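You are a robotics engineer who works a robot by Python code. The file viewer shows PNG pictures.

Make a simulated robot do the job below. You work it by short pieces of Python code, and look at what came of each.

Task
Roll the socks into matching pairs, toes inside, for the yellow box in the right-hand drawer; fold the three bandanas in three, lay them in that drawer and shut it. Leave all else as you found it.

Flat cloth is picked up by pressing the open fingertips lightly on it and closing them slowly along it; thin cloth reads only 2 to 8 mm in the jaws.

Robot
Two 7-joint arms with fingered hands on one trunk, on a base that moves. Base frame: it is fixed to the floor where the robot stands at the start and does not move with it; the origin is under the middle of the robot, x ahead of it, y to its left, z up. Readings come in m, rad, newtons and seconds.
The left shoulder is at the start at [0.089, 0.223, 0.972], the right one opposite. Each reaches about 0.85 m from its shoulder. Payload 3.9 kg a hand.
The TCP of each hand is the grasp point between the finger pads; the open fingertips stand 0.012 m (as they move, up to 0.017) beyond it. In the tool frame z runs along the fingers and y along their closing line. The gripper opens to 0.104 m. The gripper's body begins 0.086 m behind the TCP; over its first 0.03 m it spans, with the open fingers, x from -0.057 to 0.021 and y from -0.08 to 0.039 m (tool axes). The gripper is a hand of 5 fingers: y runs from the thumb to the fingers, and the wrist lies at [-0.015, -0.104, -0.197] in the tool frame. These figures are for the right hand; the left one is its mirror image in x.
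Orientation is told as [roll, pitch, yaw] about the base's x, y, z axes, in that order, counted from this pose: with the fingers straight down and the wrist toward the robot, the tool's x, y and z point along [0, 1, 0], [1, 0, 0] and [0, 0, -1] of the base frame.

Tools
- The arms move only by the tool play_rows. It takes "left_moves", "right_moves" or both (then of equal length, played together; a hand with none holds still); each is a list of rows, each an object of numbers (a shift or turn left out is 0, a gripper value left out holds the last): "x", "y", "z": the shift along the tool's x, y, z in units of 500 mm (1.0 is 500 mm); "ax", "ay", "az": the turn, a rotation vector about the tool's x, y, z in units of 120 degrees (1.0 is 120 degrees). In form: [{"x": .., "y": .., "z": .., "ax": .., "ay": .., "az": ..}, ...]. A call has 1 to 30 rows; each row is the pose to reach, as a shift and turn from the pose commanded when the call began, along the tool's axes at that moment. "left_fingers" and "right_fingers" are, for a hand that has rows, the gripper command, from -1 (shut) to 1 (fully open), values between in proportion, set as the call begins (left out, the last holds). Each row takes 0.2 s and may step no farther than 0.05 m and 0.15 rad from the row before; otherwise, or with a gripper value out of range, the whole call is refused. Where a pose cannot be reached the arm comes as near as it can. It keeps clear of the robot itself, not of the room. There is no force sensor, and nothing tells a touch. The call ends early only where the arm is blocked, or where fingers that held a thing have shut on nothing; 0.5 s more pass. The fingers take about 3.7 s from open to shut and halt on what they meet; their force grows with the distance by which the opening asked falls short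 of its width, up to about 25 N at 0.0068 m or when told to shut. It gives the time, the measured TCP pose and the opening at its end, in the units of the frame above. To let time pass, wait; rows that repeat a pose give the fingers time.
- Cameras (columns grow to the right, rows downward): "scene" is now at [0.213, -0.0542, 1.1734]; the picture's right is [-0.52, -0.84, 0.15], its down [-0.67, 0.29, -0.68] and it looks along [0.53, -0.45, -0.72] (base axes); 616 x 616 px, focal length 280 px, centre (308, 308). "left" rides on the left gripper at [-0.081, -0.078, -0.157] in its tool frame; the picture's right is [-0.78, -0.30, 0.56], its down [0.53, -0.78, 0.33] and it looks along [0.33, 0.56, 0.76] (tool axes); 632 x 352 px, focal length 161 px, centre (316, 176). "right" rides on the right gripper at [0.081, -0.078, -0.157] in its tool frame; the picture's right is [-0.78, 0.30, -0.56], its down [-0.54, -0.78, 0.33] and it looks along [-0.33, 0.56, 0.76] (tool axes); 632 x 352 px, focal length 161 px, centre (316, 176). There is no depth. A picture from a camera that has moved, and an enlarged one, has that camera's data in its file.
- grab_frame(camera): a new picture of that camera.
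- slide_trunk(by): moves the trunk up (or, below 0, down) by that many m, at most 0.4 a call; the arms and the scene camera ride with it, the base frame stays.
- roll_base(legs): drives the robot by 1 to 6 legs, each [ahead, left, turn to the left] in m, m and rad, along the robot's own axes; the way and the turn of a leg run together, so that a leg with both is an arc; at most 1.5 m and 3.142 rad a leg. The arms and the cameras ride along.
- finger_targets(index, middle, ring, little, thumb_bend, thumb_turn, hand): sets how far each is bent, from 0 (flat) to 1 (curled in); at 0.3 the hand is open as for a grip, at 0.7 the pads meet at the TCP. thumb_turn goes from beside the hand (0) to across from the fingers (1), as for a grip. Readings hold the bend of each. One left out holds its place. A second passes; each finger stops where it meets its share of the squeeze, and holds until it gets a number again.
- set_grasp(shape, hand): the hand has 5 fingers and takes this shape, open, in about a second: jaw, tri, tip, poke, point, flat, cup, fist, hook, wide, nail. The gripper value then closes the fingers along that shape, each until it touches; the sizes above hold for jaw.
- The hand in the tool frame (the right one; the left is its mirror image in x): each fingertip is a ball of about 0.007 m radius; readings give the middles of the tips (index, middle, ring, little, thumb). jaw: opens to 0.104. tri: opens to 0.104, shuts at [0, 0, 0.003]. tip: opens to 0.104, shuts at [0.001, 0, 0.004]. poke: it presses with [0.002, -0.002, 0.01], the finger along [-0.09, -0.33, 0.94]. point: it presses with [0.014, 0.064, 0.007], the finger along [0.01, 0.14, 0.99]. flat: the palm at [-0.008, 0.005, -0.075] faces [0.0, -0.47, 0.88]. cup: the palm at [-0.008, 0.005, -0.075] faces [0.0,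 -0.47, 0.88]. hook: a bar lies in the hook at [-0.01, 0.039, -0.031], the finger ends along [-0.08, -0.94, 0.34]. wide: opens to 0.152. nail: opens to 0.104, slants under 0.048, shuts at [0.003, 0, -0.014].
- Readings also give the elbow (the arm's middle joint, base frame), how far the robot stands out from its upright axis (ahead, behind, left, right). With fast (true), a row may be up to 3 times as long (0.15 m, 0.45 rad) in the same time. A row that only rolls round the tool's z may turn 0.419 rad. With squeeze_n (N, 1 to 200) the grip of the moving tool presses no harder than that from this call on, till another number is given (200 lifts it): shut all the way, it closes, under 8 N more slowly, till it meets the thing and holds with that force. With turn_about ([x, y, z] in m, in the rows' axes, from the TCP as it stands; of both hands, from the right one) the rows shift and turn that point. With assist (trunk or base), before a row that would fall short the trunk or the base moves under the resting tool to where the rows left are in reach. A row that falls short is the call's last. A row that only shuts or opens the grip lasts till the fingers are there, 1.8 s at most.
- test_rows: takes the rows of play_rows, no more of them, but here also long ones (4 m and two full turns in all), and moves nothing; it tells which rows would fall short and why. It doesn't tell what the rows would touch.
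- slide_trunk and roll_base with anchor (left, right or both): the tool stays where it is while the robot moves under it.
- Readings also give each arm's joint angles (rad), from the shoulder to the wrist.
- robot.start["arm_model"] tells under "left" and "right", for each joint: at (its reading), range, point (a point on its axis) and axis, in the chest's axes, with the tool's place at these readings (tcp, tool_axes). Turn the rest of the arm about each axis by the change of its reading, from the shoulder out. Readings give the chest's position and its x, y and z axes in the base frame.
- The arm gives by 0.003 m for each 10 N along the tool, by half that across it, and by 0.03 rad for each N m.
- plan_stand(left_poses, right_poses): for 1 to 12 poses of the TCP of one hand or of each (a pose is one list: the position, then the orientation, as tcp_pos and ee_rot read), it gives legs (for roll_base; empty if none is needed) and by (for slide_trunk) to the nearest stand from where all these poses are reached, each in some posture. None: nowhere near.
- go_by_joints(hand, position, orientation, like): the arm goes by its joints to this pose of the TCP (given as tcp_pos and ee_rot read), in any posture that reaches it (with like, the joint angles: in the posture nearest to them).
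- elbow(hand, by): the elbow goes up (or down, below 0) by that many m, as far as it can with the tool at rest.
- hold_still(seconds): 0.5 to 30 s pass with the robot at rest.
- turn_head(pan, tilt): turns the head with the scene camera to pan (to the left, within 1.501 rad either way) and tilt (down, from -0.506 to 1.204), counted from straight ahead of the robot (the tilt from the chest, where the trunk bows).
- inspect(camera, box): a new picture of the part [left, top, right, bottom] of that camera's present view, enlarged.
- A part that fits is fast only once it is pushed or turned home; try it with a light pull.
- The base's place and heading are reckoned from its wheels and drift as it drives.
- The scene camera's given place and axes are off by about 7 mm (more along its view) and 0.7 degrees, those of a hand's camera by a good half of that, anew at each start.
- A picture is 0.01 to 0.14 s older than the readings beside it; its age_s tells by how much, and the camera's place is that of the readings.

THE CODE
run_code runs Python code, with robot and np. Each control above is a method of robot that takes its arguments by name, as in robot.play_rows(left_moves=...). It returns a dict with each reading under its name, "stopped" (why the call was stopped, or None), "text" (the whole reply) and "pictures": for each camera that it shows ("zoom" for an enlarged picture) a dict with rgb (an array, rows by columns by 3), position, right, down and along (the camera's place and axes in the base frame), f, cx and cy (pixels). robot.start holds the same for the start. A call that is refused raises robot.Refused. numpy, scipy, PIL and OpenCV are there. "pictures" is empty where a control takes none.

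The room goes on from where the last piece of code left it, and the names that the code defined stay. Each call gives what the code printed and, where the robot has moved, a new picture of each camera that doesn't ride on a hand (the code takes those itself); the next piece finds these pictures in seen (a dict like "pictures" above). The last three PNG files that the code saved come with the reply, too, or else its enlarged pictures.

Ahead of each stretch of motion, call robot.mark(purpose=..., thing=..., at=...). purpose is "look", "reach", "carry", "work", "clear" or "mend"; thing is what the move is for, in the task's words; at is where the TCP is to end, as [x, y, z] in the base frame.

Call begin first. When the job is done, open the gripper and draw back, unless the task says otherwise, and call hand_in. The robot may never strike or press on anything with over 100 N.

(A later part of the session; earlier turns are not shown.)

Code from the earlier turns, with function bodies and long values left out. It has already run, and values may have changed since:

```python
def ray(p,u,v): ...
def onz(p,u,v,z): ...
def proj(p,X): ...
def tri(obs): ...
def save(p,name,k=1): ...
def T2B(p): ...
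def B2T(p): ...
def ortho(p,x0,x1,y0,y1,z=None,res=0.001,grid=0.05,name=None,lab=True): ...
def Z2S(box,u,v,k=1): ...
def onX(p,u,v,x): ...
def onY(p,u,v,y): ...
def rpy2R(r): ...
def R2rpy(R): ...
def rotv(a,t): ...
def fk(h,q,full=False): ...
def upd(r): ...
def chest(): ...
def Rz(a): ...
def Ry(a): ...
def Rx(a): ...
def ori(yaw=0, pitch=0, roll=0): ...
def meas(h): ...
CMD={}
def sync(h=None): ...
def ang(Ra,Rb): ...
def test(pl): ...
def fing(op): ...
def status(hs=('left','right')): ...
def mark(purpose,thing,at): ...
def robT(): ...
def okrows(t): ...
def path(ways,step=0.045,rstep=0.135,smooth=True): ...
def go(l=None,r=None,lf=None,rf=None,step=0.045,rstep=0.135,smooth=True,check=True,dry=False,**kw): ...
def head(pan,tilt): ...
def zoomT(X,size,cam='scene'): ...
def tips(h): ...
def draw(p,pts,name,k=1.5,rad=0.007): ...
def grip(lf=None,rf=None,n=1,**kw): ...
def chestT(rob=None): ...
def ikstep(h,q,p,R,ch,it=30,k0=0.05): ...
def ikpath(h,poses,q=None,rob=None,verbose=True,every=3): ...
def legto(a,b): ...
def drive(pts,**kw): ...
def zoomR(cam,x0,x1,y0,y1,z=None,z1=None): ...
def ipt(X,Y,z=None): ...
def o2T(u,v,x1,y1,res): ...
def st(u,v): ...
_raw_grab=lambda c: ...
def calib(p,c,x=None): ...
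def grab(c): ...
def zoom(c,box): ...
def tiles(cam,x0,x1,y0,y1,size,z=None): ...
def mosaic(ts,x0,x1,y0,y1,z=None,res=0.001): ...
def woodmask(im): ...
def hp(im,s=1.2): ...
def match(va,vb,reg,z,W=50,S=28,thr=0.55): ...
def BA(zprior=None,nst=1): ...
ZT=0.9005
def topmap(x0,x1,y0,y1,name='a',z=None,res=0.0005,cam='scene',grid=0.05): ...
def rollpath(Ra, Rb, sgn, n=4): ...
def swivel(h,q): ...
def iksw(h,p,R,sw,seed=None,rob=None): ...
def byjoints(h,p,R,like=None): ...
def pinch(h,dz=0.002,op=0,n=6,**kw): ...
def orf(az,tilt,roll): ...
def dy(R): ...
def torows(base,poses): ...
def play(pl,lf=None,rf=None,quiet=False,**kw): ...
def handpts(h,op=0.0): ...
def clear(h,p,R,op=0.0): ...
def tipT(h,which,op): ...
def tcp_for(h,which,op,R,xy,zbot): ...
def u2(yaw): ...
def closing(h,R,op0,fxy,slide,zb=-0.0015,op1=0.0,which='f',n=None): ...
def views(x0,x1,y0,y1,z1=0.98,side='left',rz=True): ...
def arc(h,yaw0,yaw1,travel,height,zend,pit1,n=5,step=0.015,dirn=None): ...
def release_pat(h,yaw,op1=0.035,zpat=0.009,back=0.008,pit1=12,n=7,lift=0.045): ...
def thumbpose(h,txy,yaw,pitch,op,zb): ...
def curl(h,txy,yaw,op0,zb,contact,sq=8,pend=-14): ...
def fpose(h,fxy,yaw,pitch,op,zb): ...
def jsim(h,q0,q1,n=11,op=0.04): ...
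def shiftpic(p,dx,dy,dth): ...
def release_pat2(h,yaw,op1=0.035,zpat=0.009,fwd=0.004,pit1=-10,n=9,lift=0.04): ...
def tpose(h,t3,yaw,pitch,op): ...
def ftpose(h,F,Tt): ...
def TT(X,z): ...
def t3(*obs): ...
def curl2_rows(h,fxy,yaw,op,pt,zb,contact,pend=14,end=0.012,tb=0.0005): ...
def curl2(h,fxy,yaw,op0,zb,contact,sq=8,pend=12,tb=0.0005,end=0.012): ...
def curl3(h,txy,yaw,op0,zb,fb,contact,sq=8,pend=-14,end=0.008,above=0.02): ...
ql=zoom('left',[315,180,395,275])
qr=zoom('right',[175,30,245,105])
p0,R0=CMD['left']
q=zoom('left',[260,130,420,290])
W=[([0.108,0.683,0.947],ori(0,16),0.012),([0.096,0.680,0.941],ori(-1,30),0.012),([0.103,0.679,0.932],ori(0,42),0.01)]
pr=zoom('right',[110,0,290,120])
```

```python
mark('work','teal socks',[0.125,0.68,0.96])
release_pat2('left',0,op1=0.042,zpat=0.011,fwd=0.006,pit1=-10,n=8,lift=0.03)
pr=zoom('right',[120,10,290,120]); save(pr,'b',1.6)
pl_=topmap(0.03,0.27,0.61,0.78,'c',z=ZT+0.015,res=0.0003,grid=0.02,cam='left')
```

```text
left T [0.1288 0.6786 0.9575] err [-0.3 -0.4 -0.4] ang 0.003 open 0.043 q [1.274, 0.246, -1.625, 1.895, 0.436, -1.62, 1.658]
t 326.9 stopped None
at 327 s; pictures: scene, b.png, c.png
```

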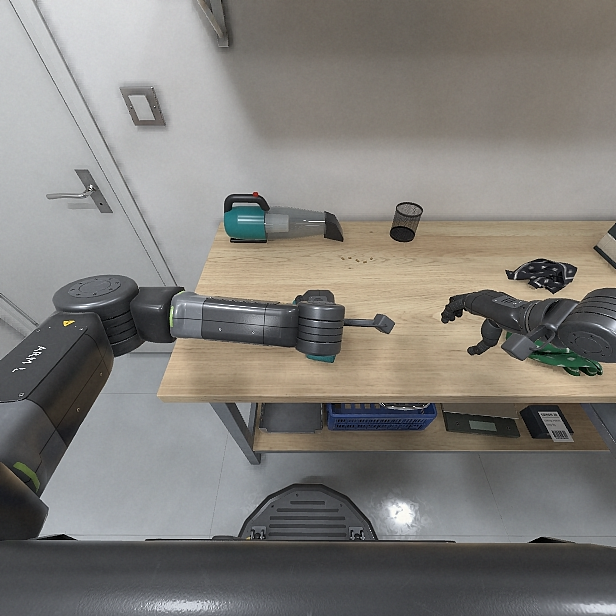

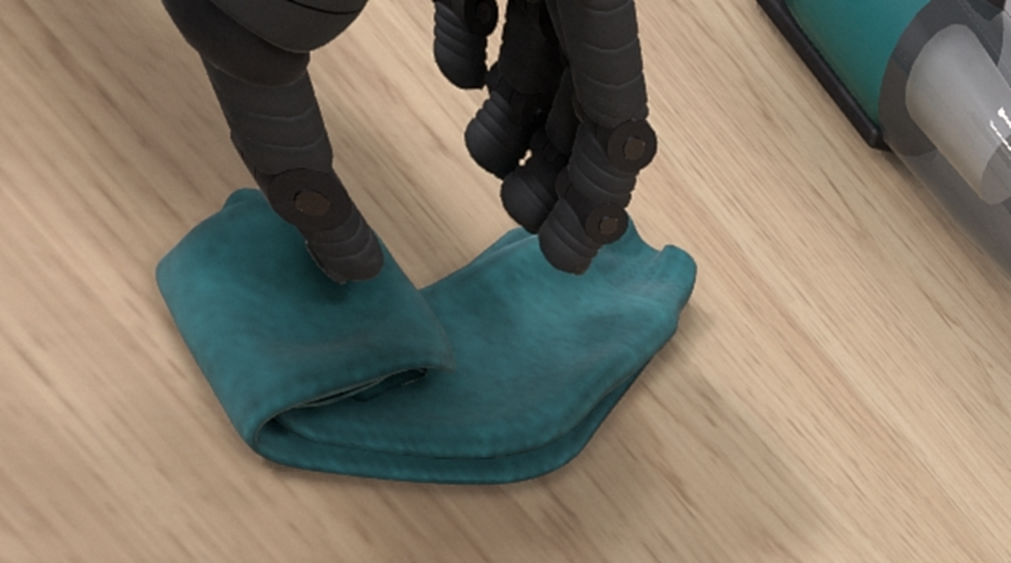

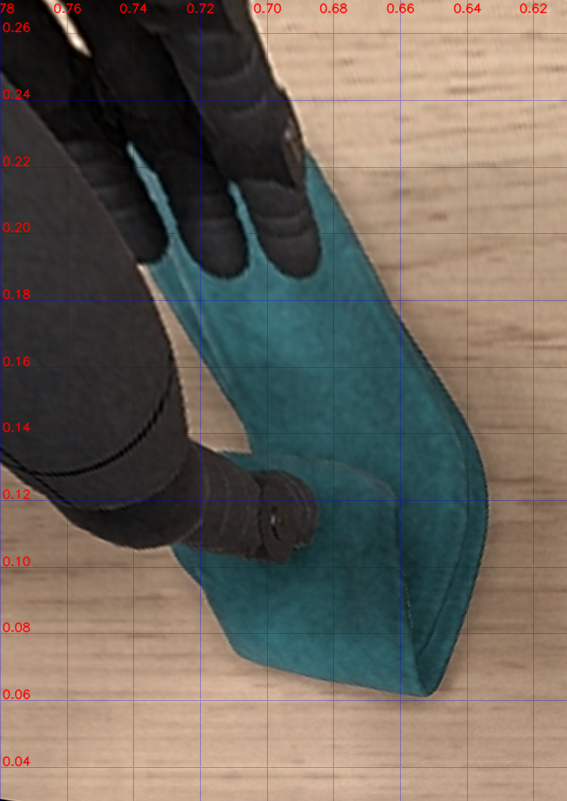

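```python
mark('work','teal socks',[0.025,0.675,0.932])
curl2('left',[0.110,0.674],-6,0.05,0.010,0.032,sq=8,pend=12,tb=0.0)
p0,R0=CMD['left']
go(l=[(p0+[-0.015,0,0.003],ori(-6,13),0.015),(p0+[-0.072,-0.004,0.003],ori(-6,15),0.025)])
pr=zoom('right',[70,0,270,120]); save(pr,'b',1.6)
pl_=topmap(-0.01,0.22,0.61,0.78,'c',z=ZT+0.01,res=0.0003,grid=0.02,cam='left')
ps=topmap(-0.02,0.22,0.61,0.78,'a',z=ZT+0.015,res=0.0003,grid=0.02)
```

```text
[[0.108  0.6651 0.92  ]
 [0.1104 0.6824 0.9197]
 [0.0451 0.6789 0.9093]]
left T [0.0976 0.6728 0.9271] err [ 0.3 -0.5 -0.9] ang 0.005 open 0.0046 q [1.274, 0.239, -1.557, 1.752, 0.84, -1.503, 1.428]
t 330.7 stopped None
[[0.1054 0.6666 0.9215]
 [0.1068 0.6829 0.9218]
 [0.0851 0.6736 0.9261]]
left T [0.0246 0.6689 0.9311] err [-0.7 -0.4  0.1] ang 0.003 open 0.0 q [1.243, 0.23, -1.566, 1.944, 0.855, -1.63, 1.587]
t 332.4 stopped None
at 333 s; pictures: scene, b.png, c.png, a.png
```

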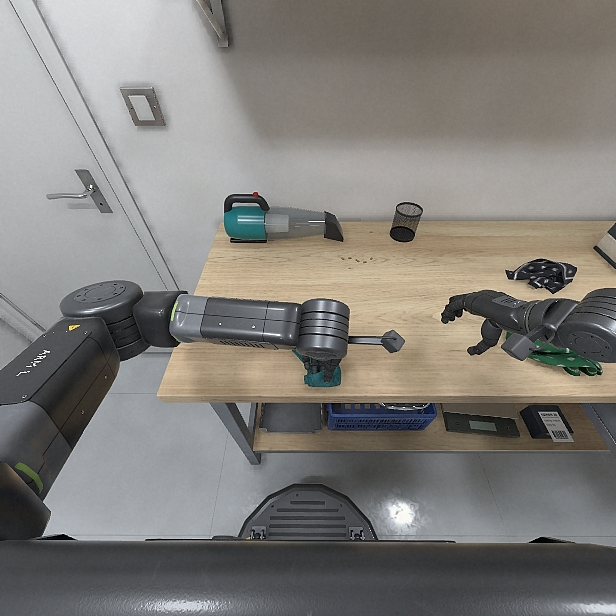

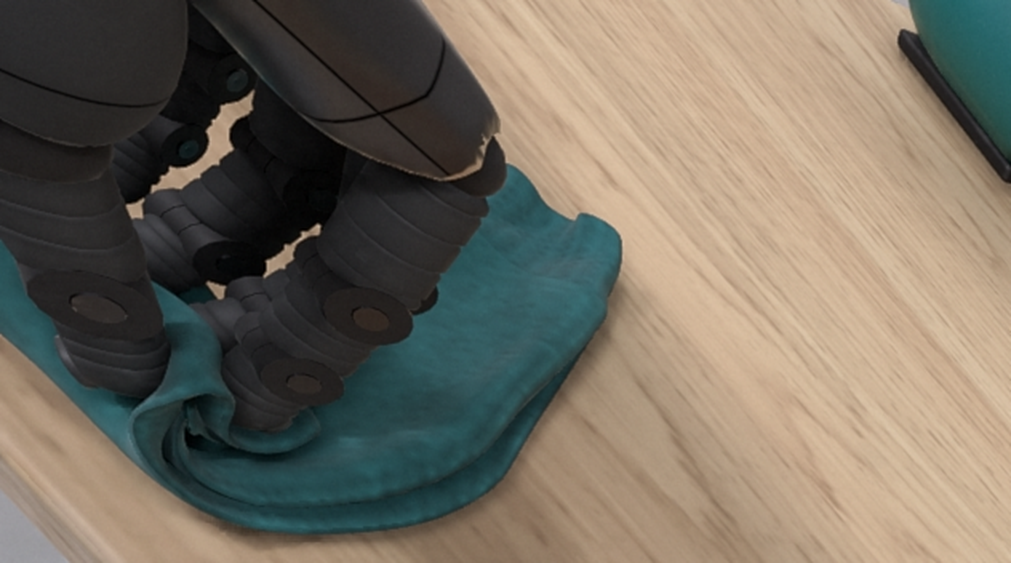

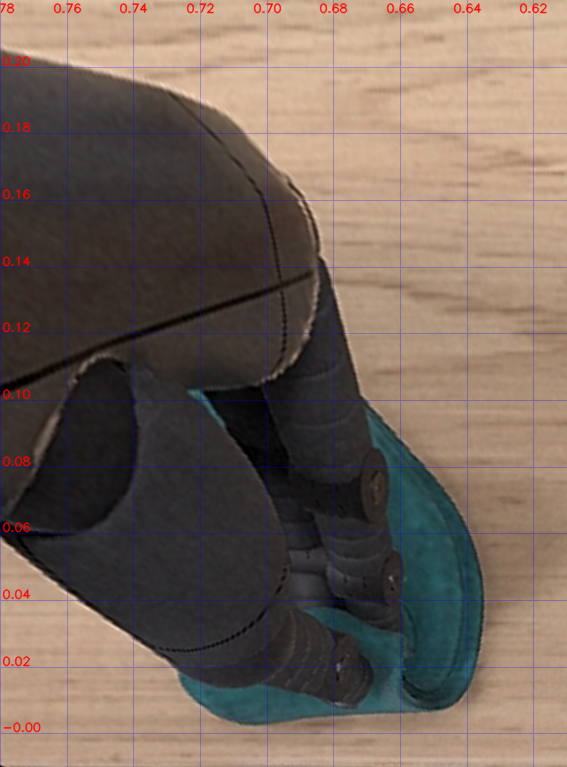

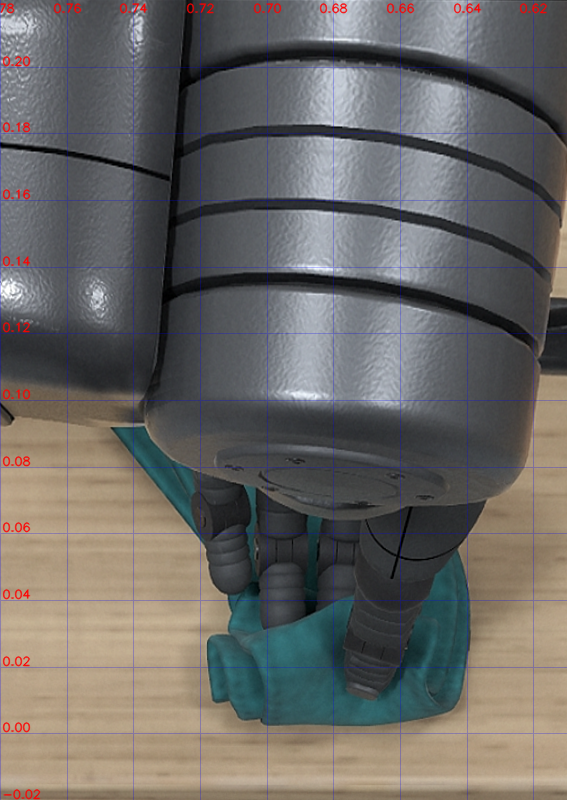

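```python
mark('work','teal socks',[0.095,0.695,0.937])
W=arc('left',-6,30,0.074,0.02,0.937,44,dirn=u2(20),n=6,step=0.016)
print([w[0].round(3) for w in W])
if go(l=W,dry=True): go(l=W)
print(B2T(np.array(tips('left'))).round(4))
pr=zoom('right',[90,0,280,120]); save(pr,'b',1.6)
ps=topmap(0.0,0.2,0.61,0.81,'a',z=ZT+0.015,res=0.0003,grid=0.02)
```

```text
[array([0.03 , 0.671, 0.942]), array([0.043, 0.676, 0.95 ]), array([0.06 , 0.682, 0.954]), array([0.077, 0.688, 0.952]), array([0.09 , 0.693, 0.946]), array([0.095, 0.695, 0.937])]
7 rows: ['every row is in reach']
left T [0.0952 0.6944 0.9367] err [ 0.3 -0.2 -0.3] ang 0.004 open 0.0 q [1.166, 0.251, -1.274, 1.443, 1.278, -1.688, 1.646]
t 334.5 stopped None
[[0.0993 0.69   0.9288]
 [0.0902 0.7044 0.9296]
 [0.082  0.7174 0.9355]
 [0.0826 0.7363 0.9441]
 [0.0855 0.6912 0.9405]]
at 335 s; pictures: scene, b.png, a.png
```

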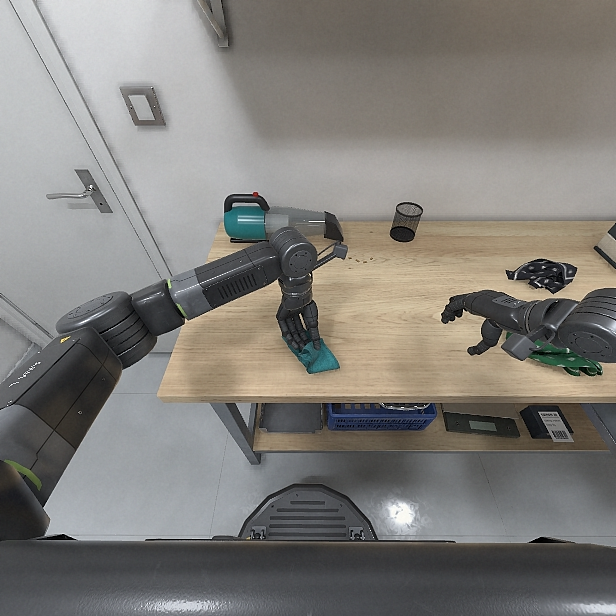

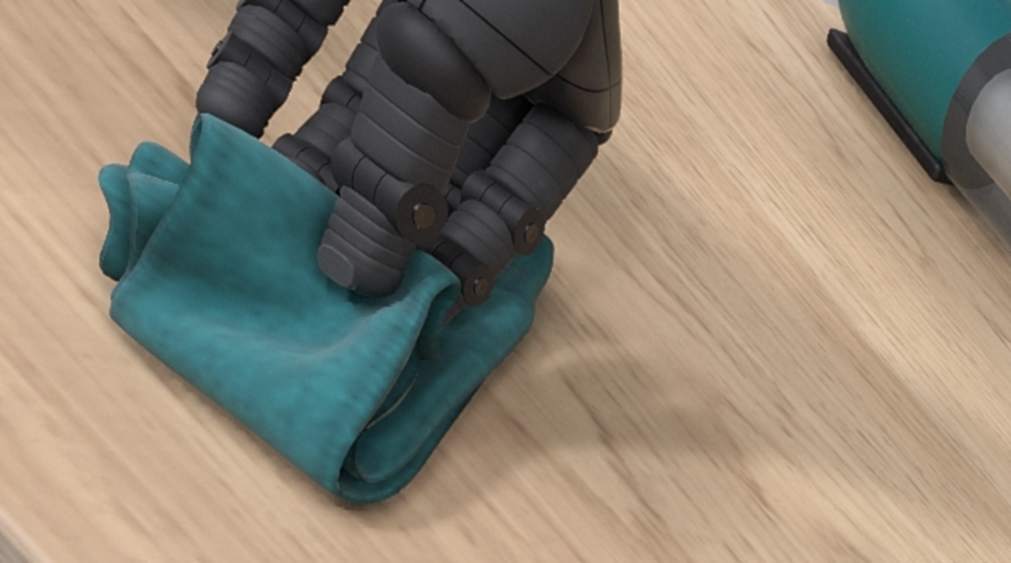

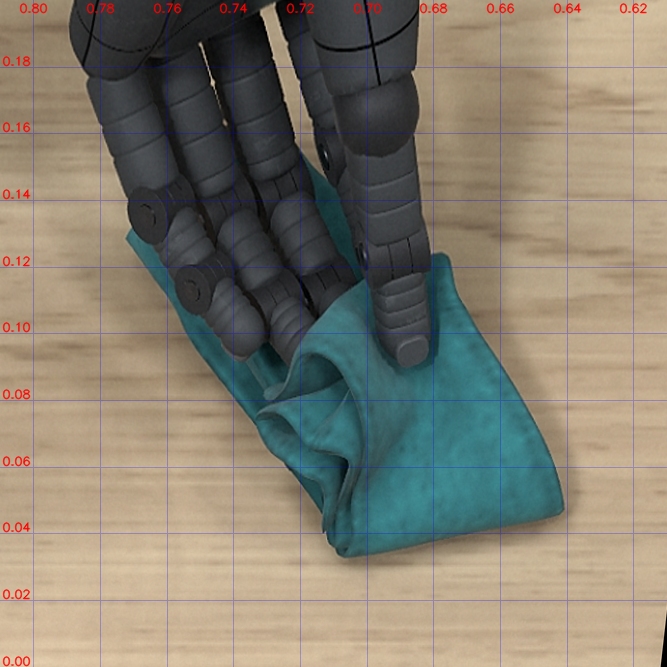

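```python
mark('work','teal socks',[0.115,0.705,0.962])
release_pat2('left',30,op1=0.046,zpat=0.014,fwd=0.0,pit1=-10,n=8,lift=0.03)
pr=zoom('right',[90,0,280,120]); save(pr,'b',1.6)
pl_=topmap(0.0,0.2,0.61,0.81,'c',z=ZT+0.015,res=0.0003,grid=0.02,cam='left')
ps=topmap(0.0,0.2,0.61,0.81,'a',z=ZT+0.015,res=0.0003,grid=0.02)
```

```text
left T [0.1141 0.7051 0.9604] err [ 0.1 -0.6 -0.9] ang 0.002 open 0.0468 q [1.421, 0.094, -1.761, 1.796, 0.724, -1.925, 2.192]
t 338.1 stopped None
at 338 s; pictures: scene, b.png, c.png, a.png
```

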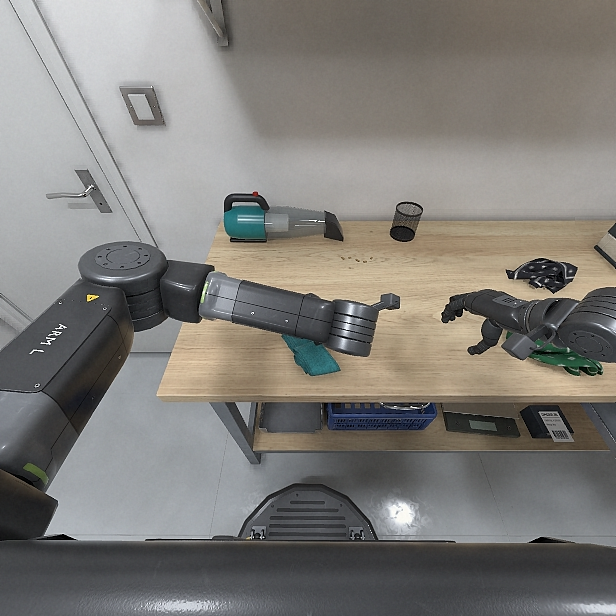

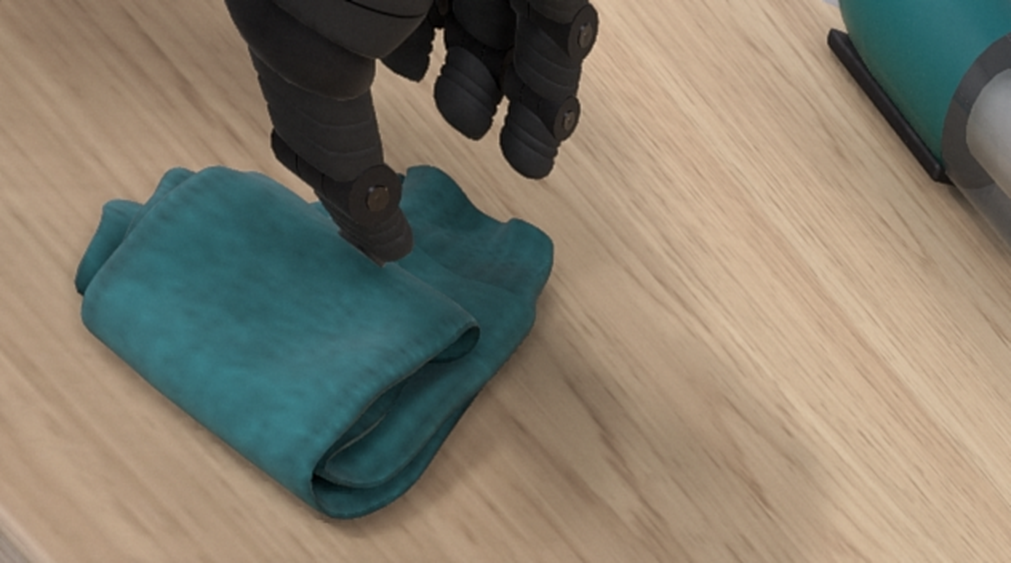

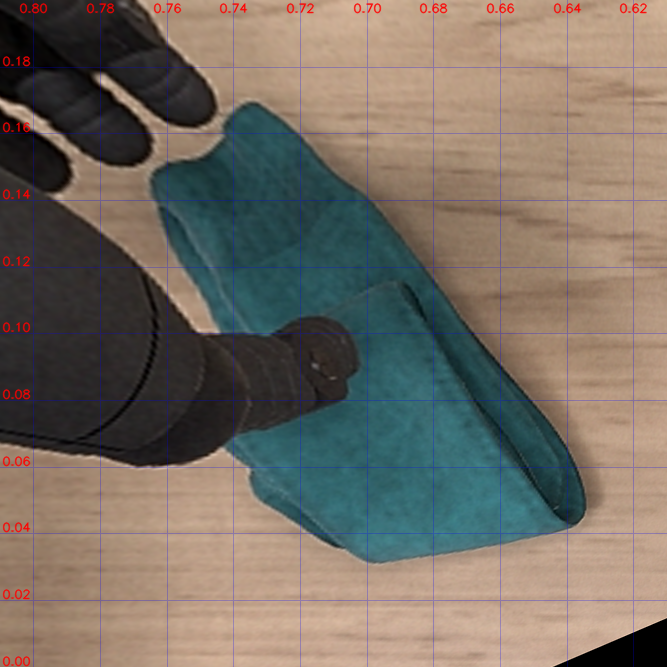

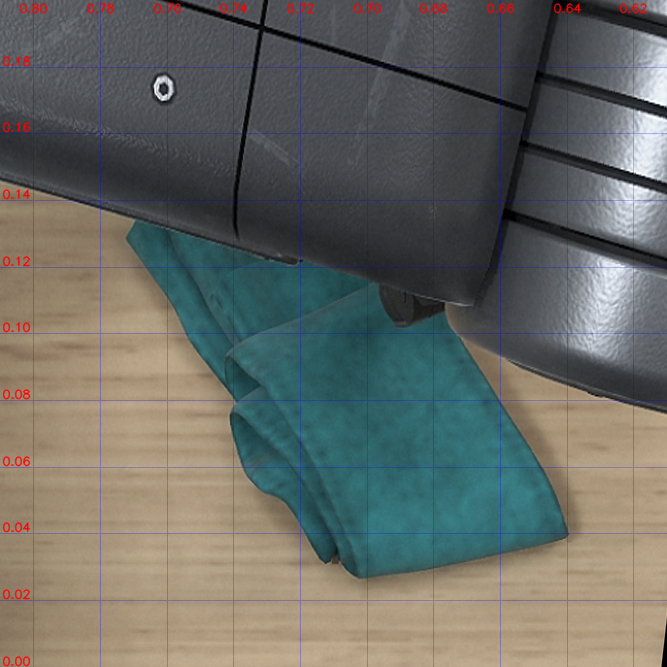

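```python
mark('work','teal socks',[0.115,0.72,0.941])
curl2('left',[0.073,0.690],20,0.052,0.0135,0.033,sq=8,pend=12,tb=0.0)
q=zoom('right',[70,0,260,120]); save(q,'c',1.6)
W=arc('left',20,36,0.064,0.018,0.941,42,dirn=u2(35),n=6,step=0.016)
print([w[0].round(3) for w in W])
if go(l=W,dry=True): go(l=W)
print(B2T(np.array(tips('left'))).round(4))
pr=zoom('right',[100,0,270,100]); save(pr,'b',1.6)
ps=topmap(0.0,0.2,0.61,0.81,'a',z=ZT+0.018,res=0.0003,grid=0.02)
```

```text
[[0.075  0.6814 0.924 ]
 [0.0691 0.6987 0.9235]
 [0.0112 0.6644 0.9092]]
left T [0.0619 0.6835 0.9308] err [-0.1 -0.3 -0.7] ang 0.003 open 0.0 q [1.365, 0.19, -1.677, 1.843, 0.939, -1.679, 2.023]
t 342.1 stopped None
[[0.0665 0.6768 0.9263]
 [0.0586 0.6957 0.926 ]
 [0.0494 0.6788 0.9298]]
[array([0.065, 0.686, 0.942]), array([0.075, 0.693, 0.95 ]), array([0.088, 0.702, 0.954]), array([0.101, 0.711, 0.953]), array([0.111, 0.718, 0.948]), array([0.114, 0.721, 0.941])]
6 rows: ['every row is in reach']
left T [0.114  0.7204 0.9408] err [-0.4 -0.1 -0.2] ang 0.005 open 0.0 q [1.293, 0.34, -1.431, 1.473, 1.382, -1.571, 1.744]
t 344.5 stopped None
[[0.1164 0.7144 0.9369]
 [0.1056 0.7277 0.9368]
 [0.0972 0.7429 0.9407]
 [0.097  0.7603 0.9486]
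 [0.1049 0.7136 0.9455]]
at 345 s; pictures: scene, c.png, b.png, a.png
```

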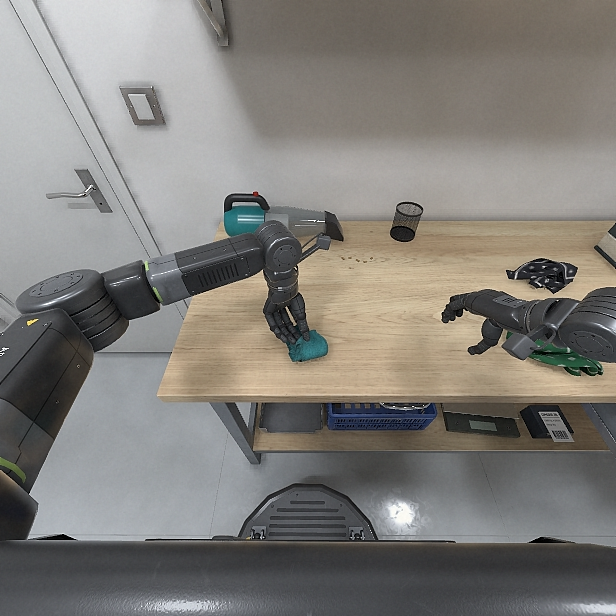

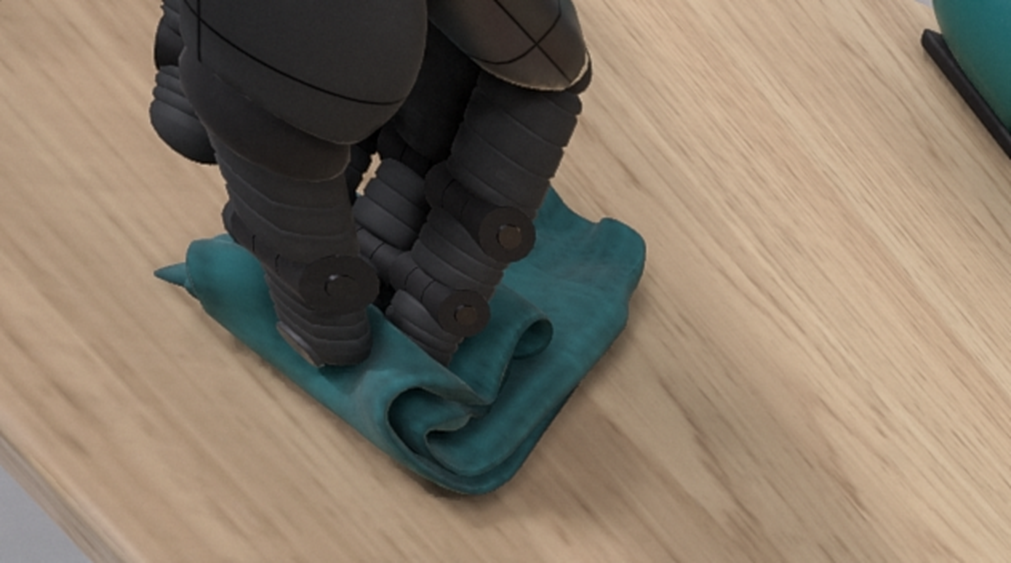

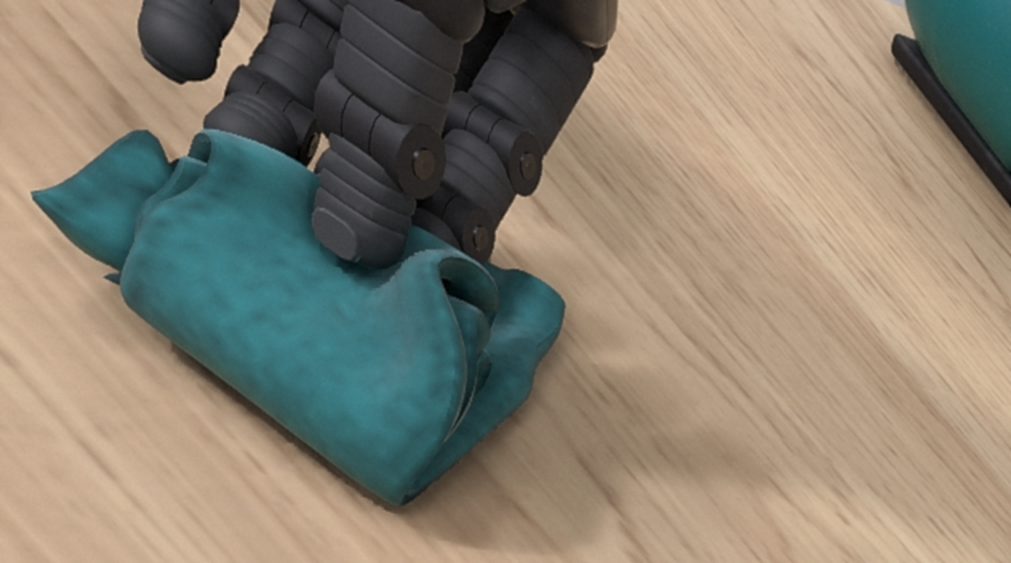

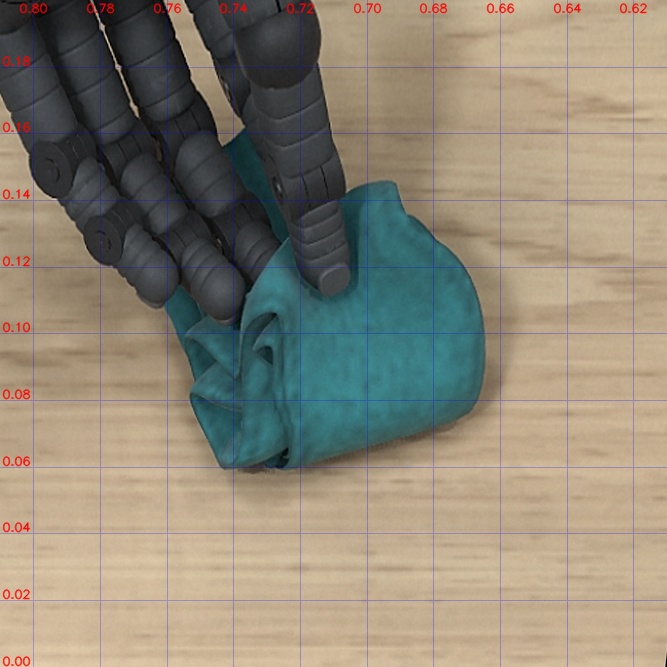

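```python
mark('work','teal socks',[0.13,0.73,0.97])
release_pat2('left',36,op1=0.05,zpat=0.021,fwd=0.0,pit1=-8,n=8,lift=0.03)
pr=zoom('right',[100,0,270,100]); save(pr,'b',1.6)
pl_=topmap(0.02,0.2,0.63,0.81,'c',z=ZT+0.02,res=0.00025,grid=0.02,cam='left')
ps=topmap(0.02,0.2,0.63,0.81,'a',z=ZT+0.02,res=0.00025,grid=0.02)
```

```text
left T [0.1329 0.7351 0.9669] err [-1.   0.3 -0.6] ang 0.003 open 0.0492 q [1.475, 0.157, -1.766, 1.766, 0.822, -1.888, 2.224]
t 347.7 stopped None
at 348 s; pictures: scene, b.png, c.png, a.png
```

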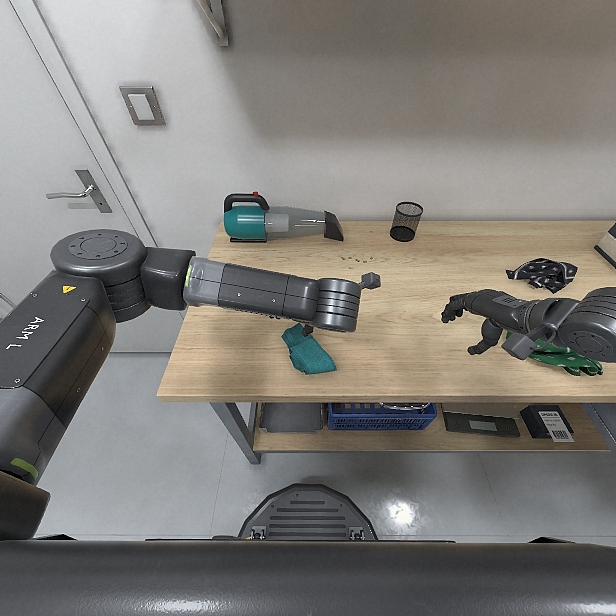

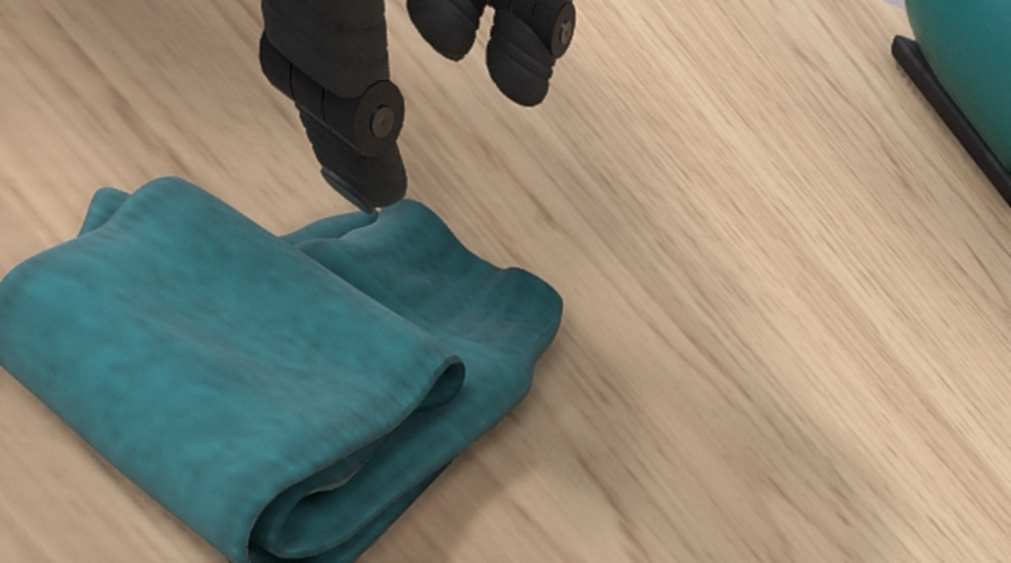

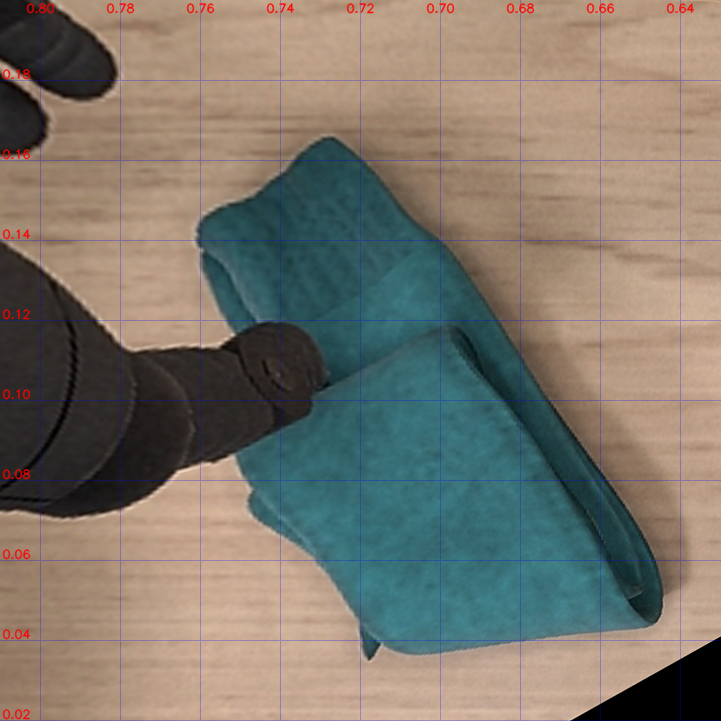

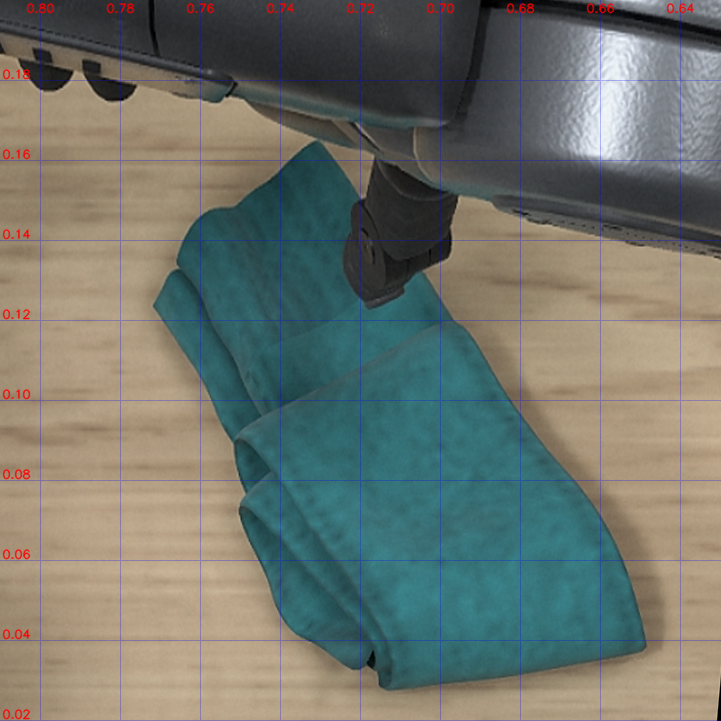

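```python
mark('work','teal socks',[0.155,0.75,0.938])
curl2('left',[0.071,0.698],18,0.052,0.0135,0.033,sq=8,pend=12,tb=0.0)
W=arc('left',18,42,0.108,0.034,0.938,42,dirn=u2(34),n=7,step=0.02)
print([w[0].round(3) for w in W])
if go(l=W,dry=True): go(l=W)
print(B2T(np.array(tips('left'))).round(4))
pr=zoom('right',[120,0,270,90]); save(pr,'b',1.6)
ps=topmap(0.04,0.22,0.65,0.83,'a',z=ZT+0.018,res=0.00025,grid=0.02)
```

```text
[[0.0717 0.6901 0.9228]
 [0.067  0.7061 0.9234]
 [0.0085 0.6757 0.9098]]
left T [0.0586 0.6921 0.9316] err [-1.1 -0.1  0.1] ang 0.004 open 0.0 q [1.44, 0.211, -1.754, 1.878, 0.988, -1.606, 2.037]
t 352.2 stopped None
[[0.0611 0.6872 0.9273]
 [0.0548 0.7024 0.9274]
 [0.0476 0.6892 0.93  ]]
[array([0.064, 0.695, 0.947]), array([0.077, 0.704, 0.96 ]), array([0.095, 0.716, 0.967]), array([0.114, 0.729, 0.968]), array([0.132, 0.741, 0.963]), array([0.145, 0.75 , 0.952]), array([0.149, 0.753, 0.938])]
8 rows: ['every row is in reach']
left T [0.149  0.7526 0.9381] err [-0.2  0.   0.1] ang 0.005 open 0.0 q [1.353, 0.386, -1.503, 1.374, 1.461, -1.501, 1.717]
t 354.4 stopped None
[[0.1535 0.7469 0.9316]
 [0.1392 0.7589 0.9373]
 [0.1309 0.7724 0.9386]
 [0.1262 0.7899 0.9462]
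 [0.1431 0.7485 0.9404]]
at 356 s; pictures: scene, b.png, a.png
```

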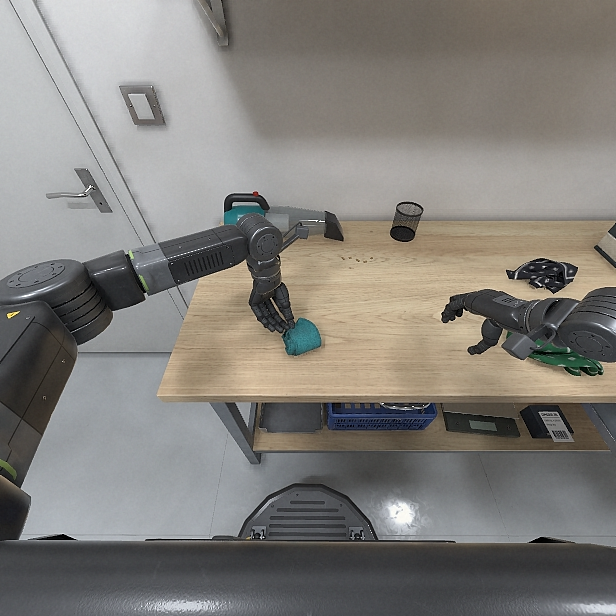

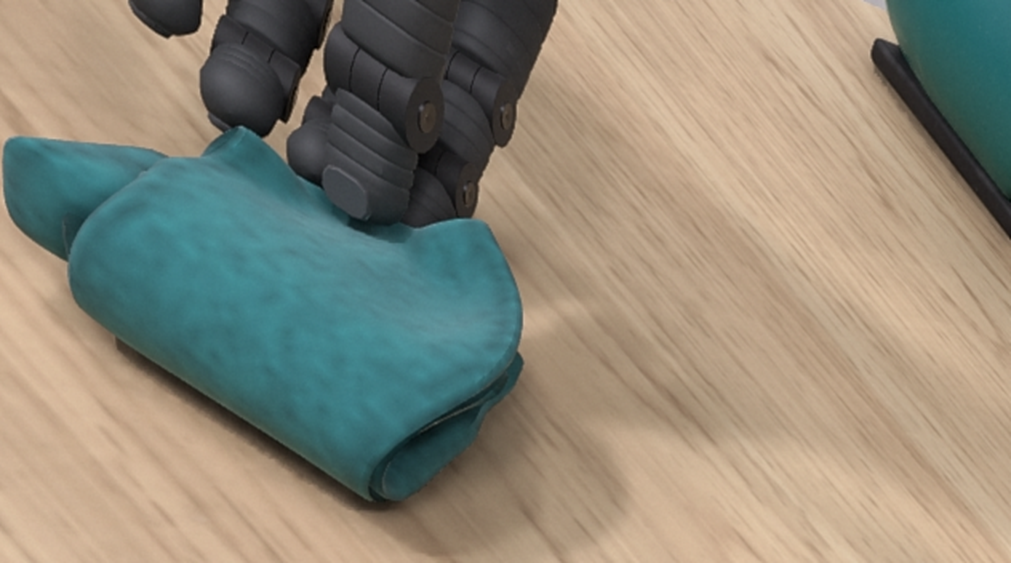

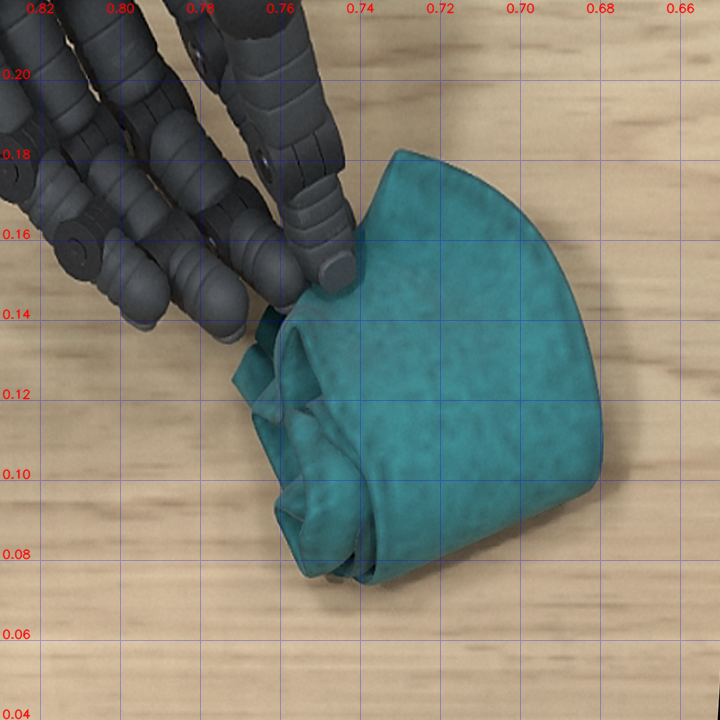

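```python
mark('work','teal socks',[0.165,0.765,0.965])
p0,R0=CMD['left']
go(l=[(p0+[0.005,0.004,-0.008],ori(42,36),0.008)],quiet=True)
release_pat2('left',42,op1=0.05,zpat=0.018,fwd=0.0,pit1=-4,n=7,lift=0.035)
pr=zoom('right',[120,0,270,90]); save(pr,'b',1.6)
pl_=topmap(0.04,0.22,0.65,0.83,'c',z=ZT+0.02,res=0.00025,grid=0.02,cam='left')
ps=topmap(0.04,0.22,0.65,0.83,'a',z=ZT+0.02,res=0.00025,grid=0.02)
```

```text
left T [0.1715 0.7728 0.967 ] err [-0.8 -0.1 -0.3] ang 0.005 open 0.0492 q [1.543, 0.234, -1.803, 1.663, 0.934, -1.763, 2.192]
t 360.2 stopped None
at 360 s; pictures: scene, b.png, c.png, a.png
```

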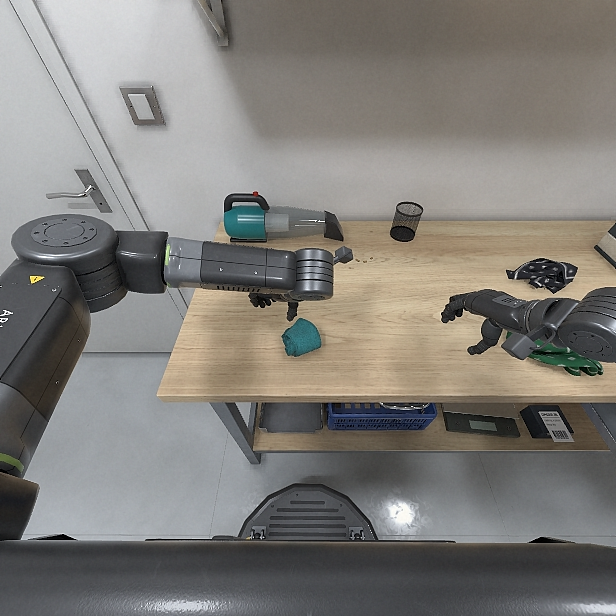

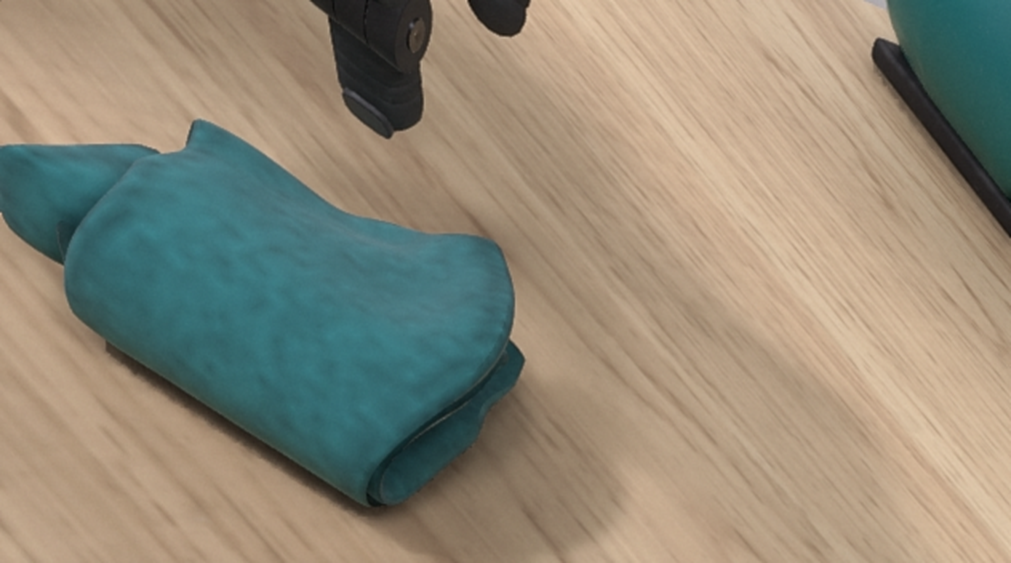

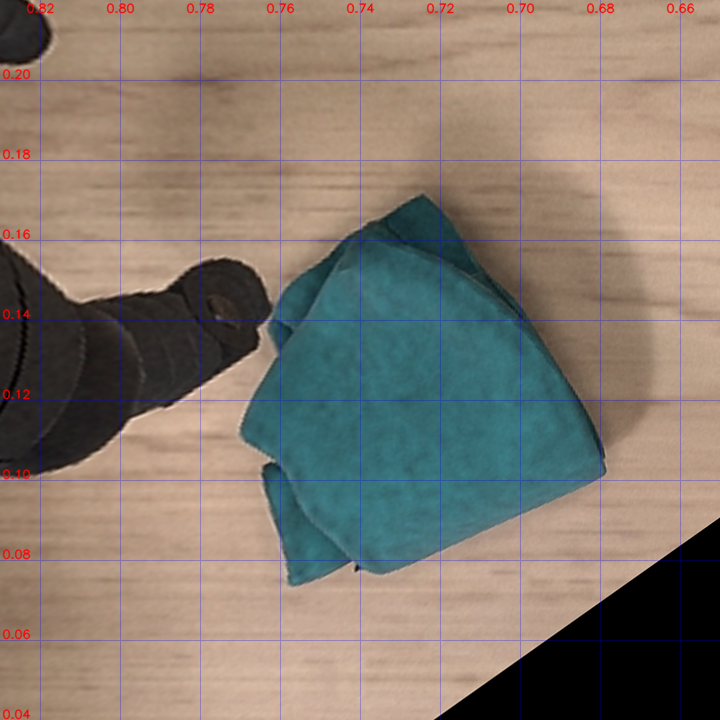

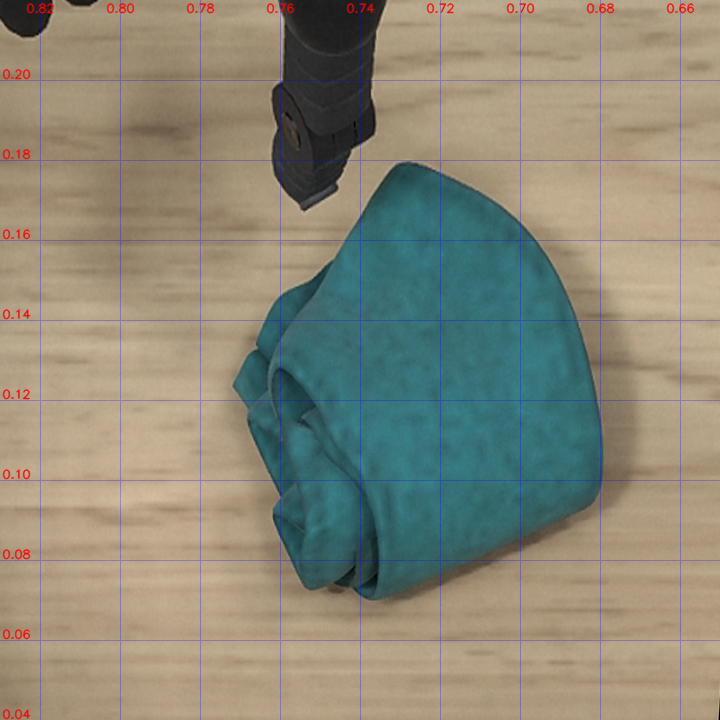

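```python
mark('reach','teal socks',[0.119,0.731,0.955])
L=[([0.16,0.86,1.01],ori(15,-15)),([0.11,0.93,1.04],ori(-10,-25)),([0.10,0.94,1.045],ori(-15,-28))]
Rr=[([0.085,0.53,1.005],ori(25,-6)),([0.112,0.70,0.995],ori(29,-2)),([0.119,0.730,0.962],ori(30,0),0.02)]
if go(l=L,r=Rr,dry=True): go(l=L,r=Rr,rf=0.104)
print(B2T(np.array(tips('right'))).round(4))
pr=zoom('right',[200,110,400,300]); save(pr,'b',1.6)
pl_=grab('left'); save(pl_,'c',2)
ps=topmap(0.04,0.22,0.65,0.83,'a',z=ZT+0.02,res=0.00025,grid=0.02)
```

```text
10 rows: ['every row is in reach']
left T [0.0999 0.9398 1.0449] err [-0.1 -0.2 -0.1] ang 0.004 open 0.0492 q [1.817, 1.347, -2.164, 2.457, 0.105, -0.831, 1.529]
right T [0.1194 0.7301 0.9622] err [0.4 0.1 0.2] ang 0.003 open 0.103 q [0.787, 0.286, -0.934, 1.923, 0.51, -1.539, 0.586]
t 363.6 stopped None
[[0.1653 0.7636 0.959 ]
 [0.1761 0.7501 0.9584]
 [0.1852 0.7363 0.9619]
 [0.1917 0.7215 0.9812]
 [0.0684 0.7008 0.9605]]
at 364 s; pictures: scene, b.png, c.png, a.png
```

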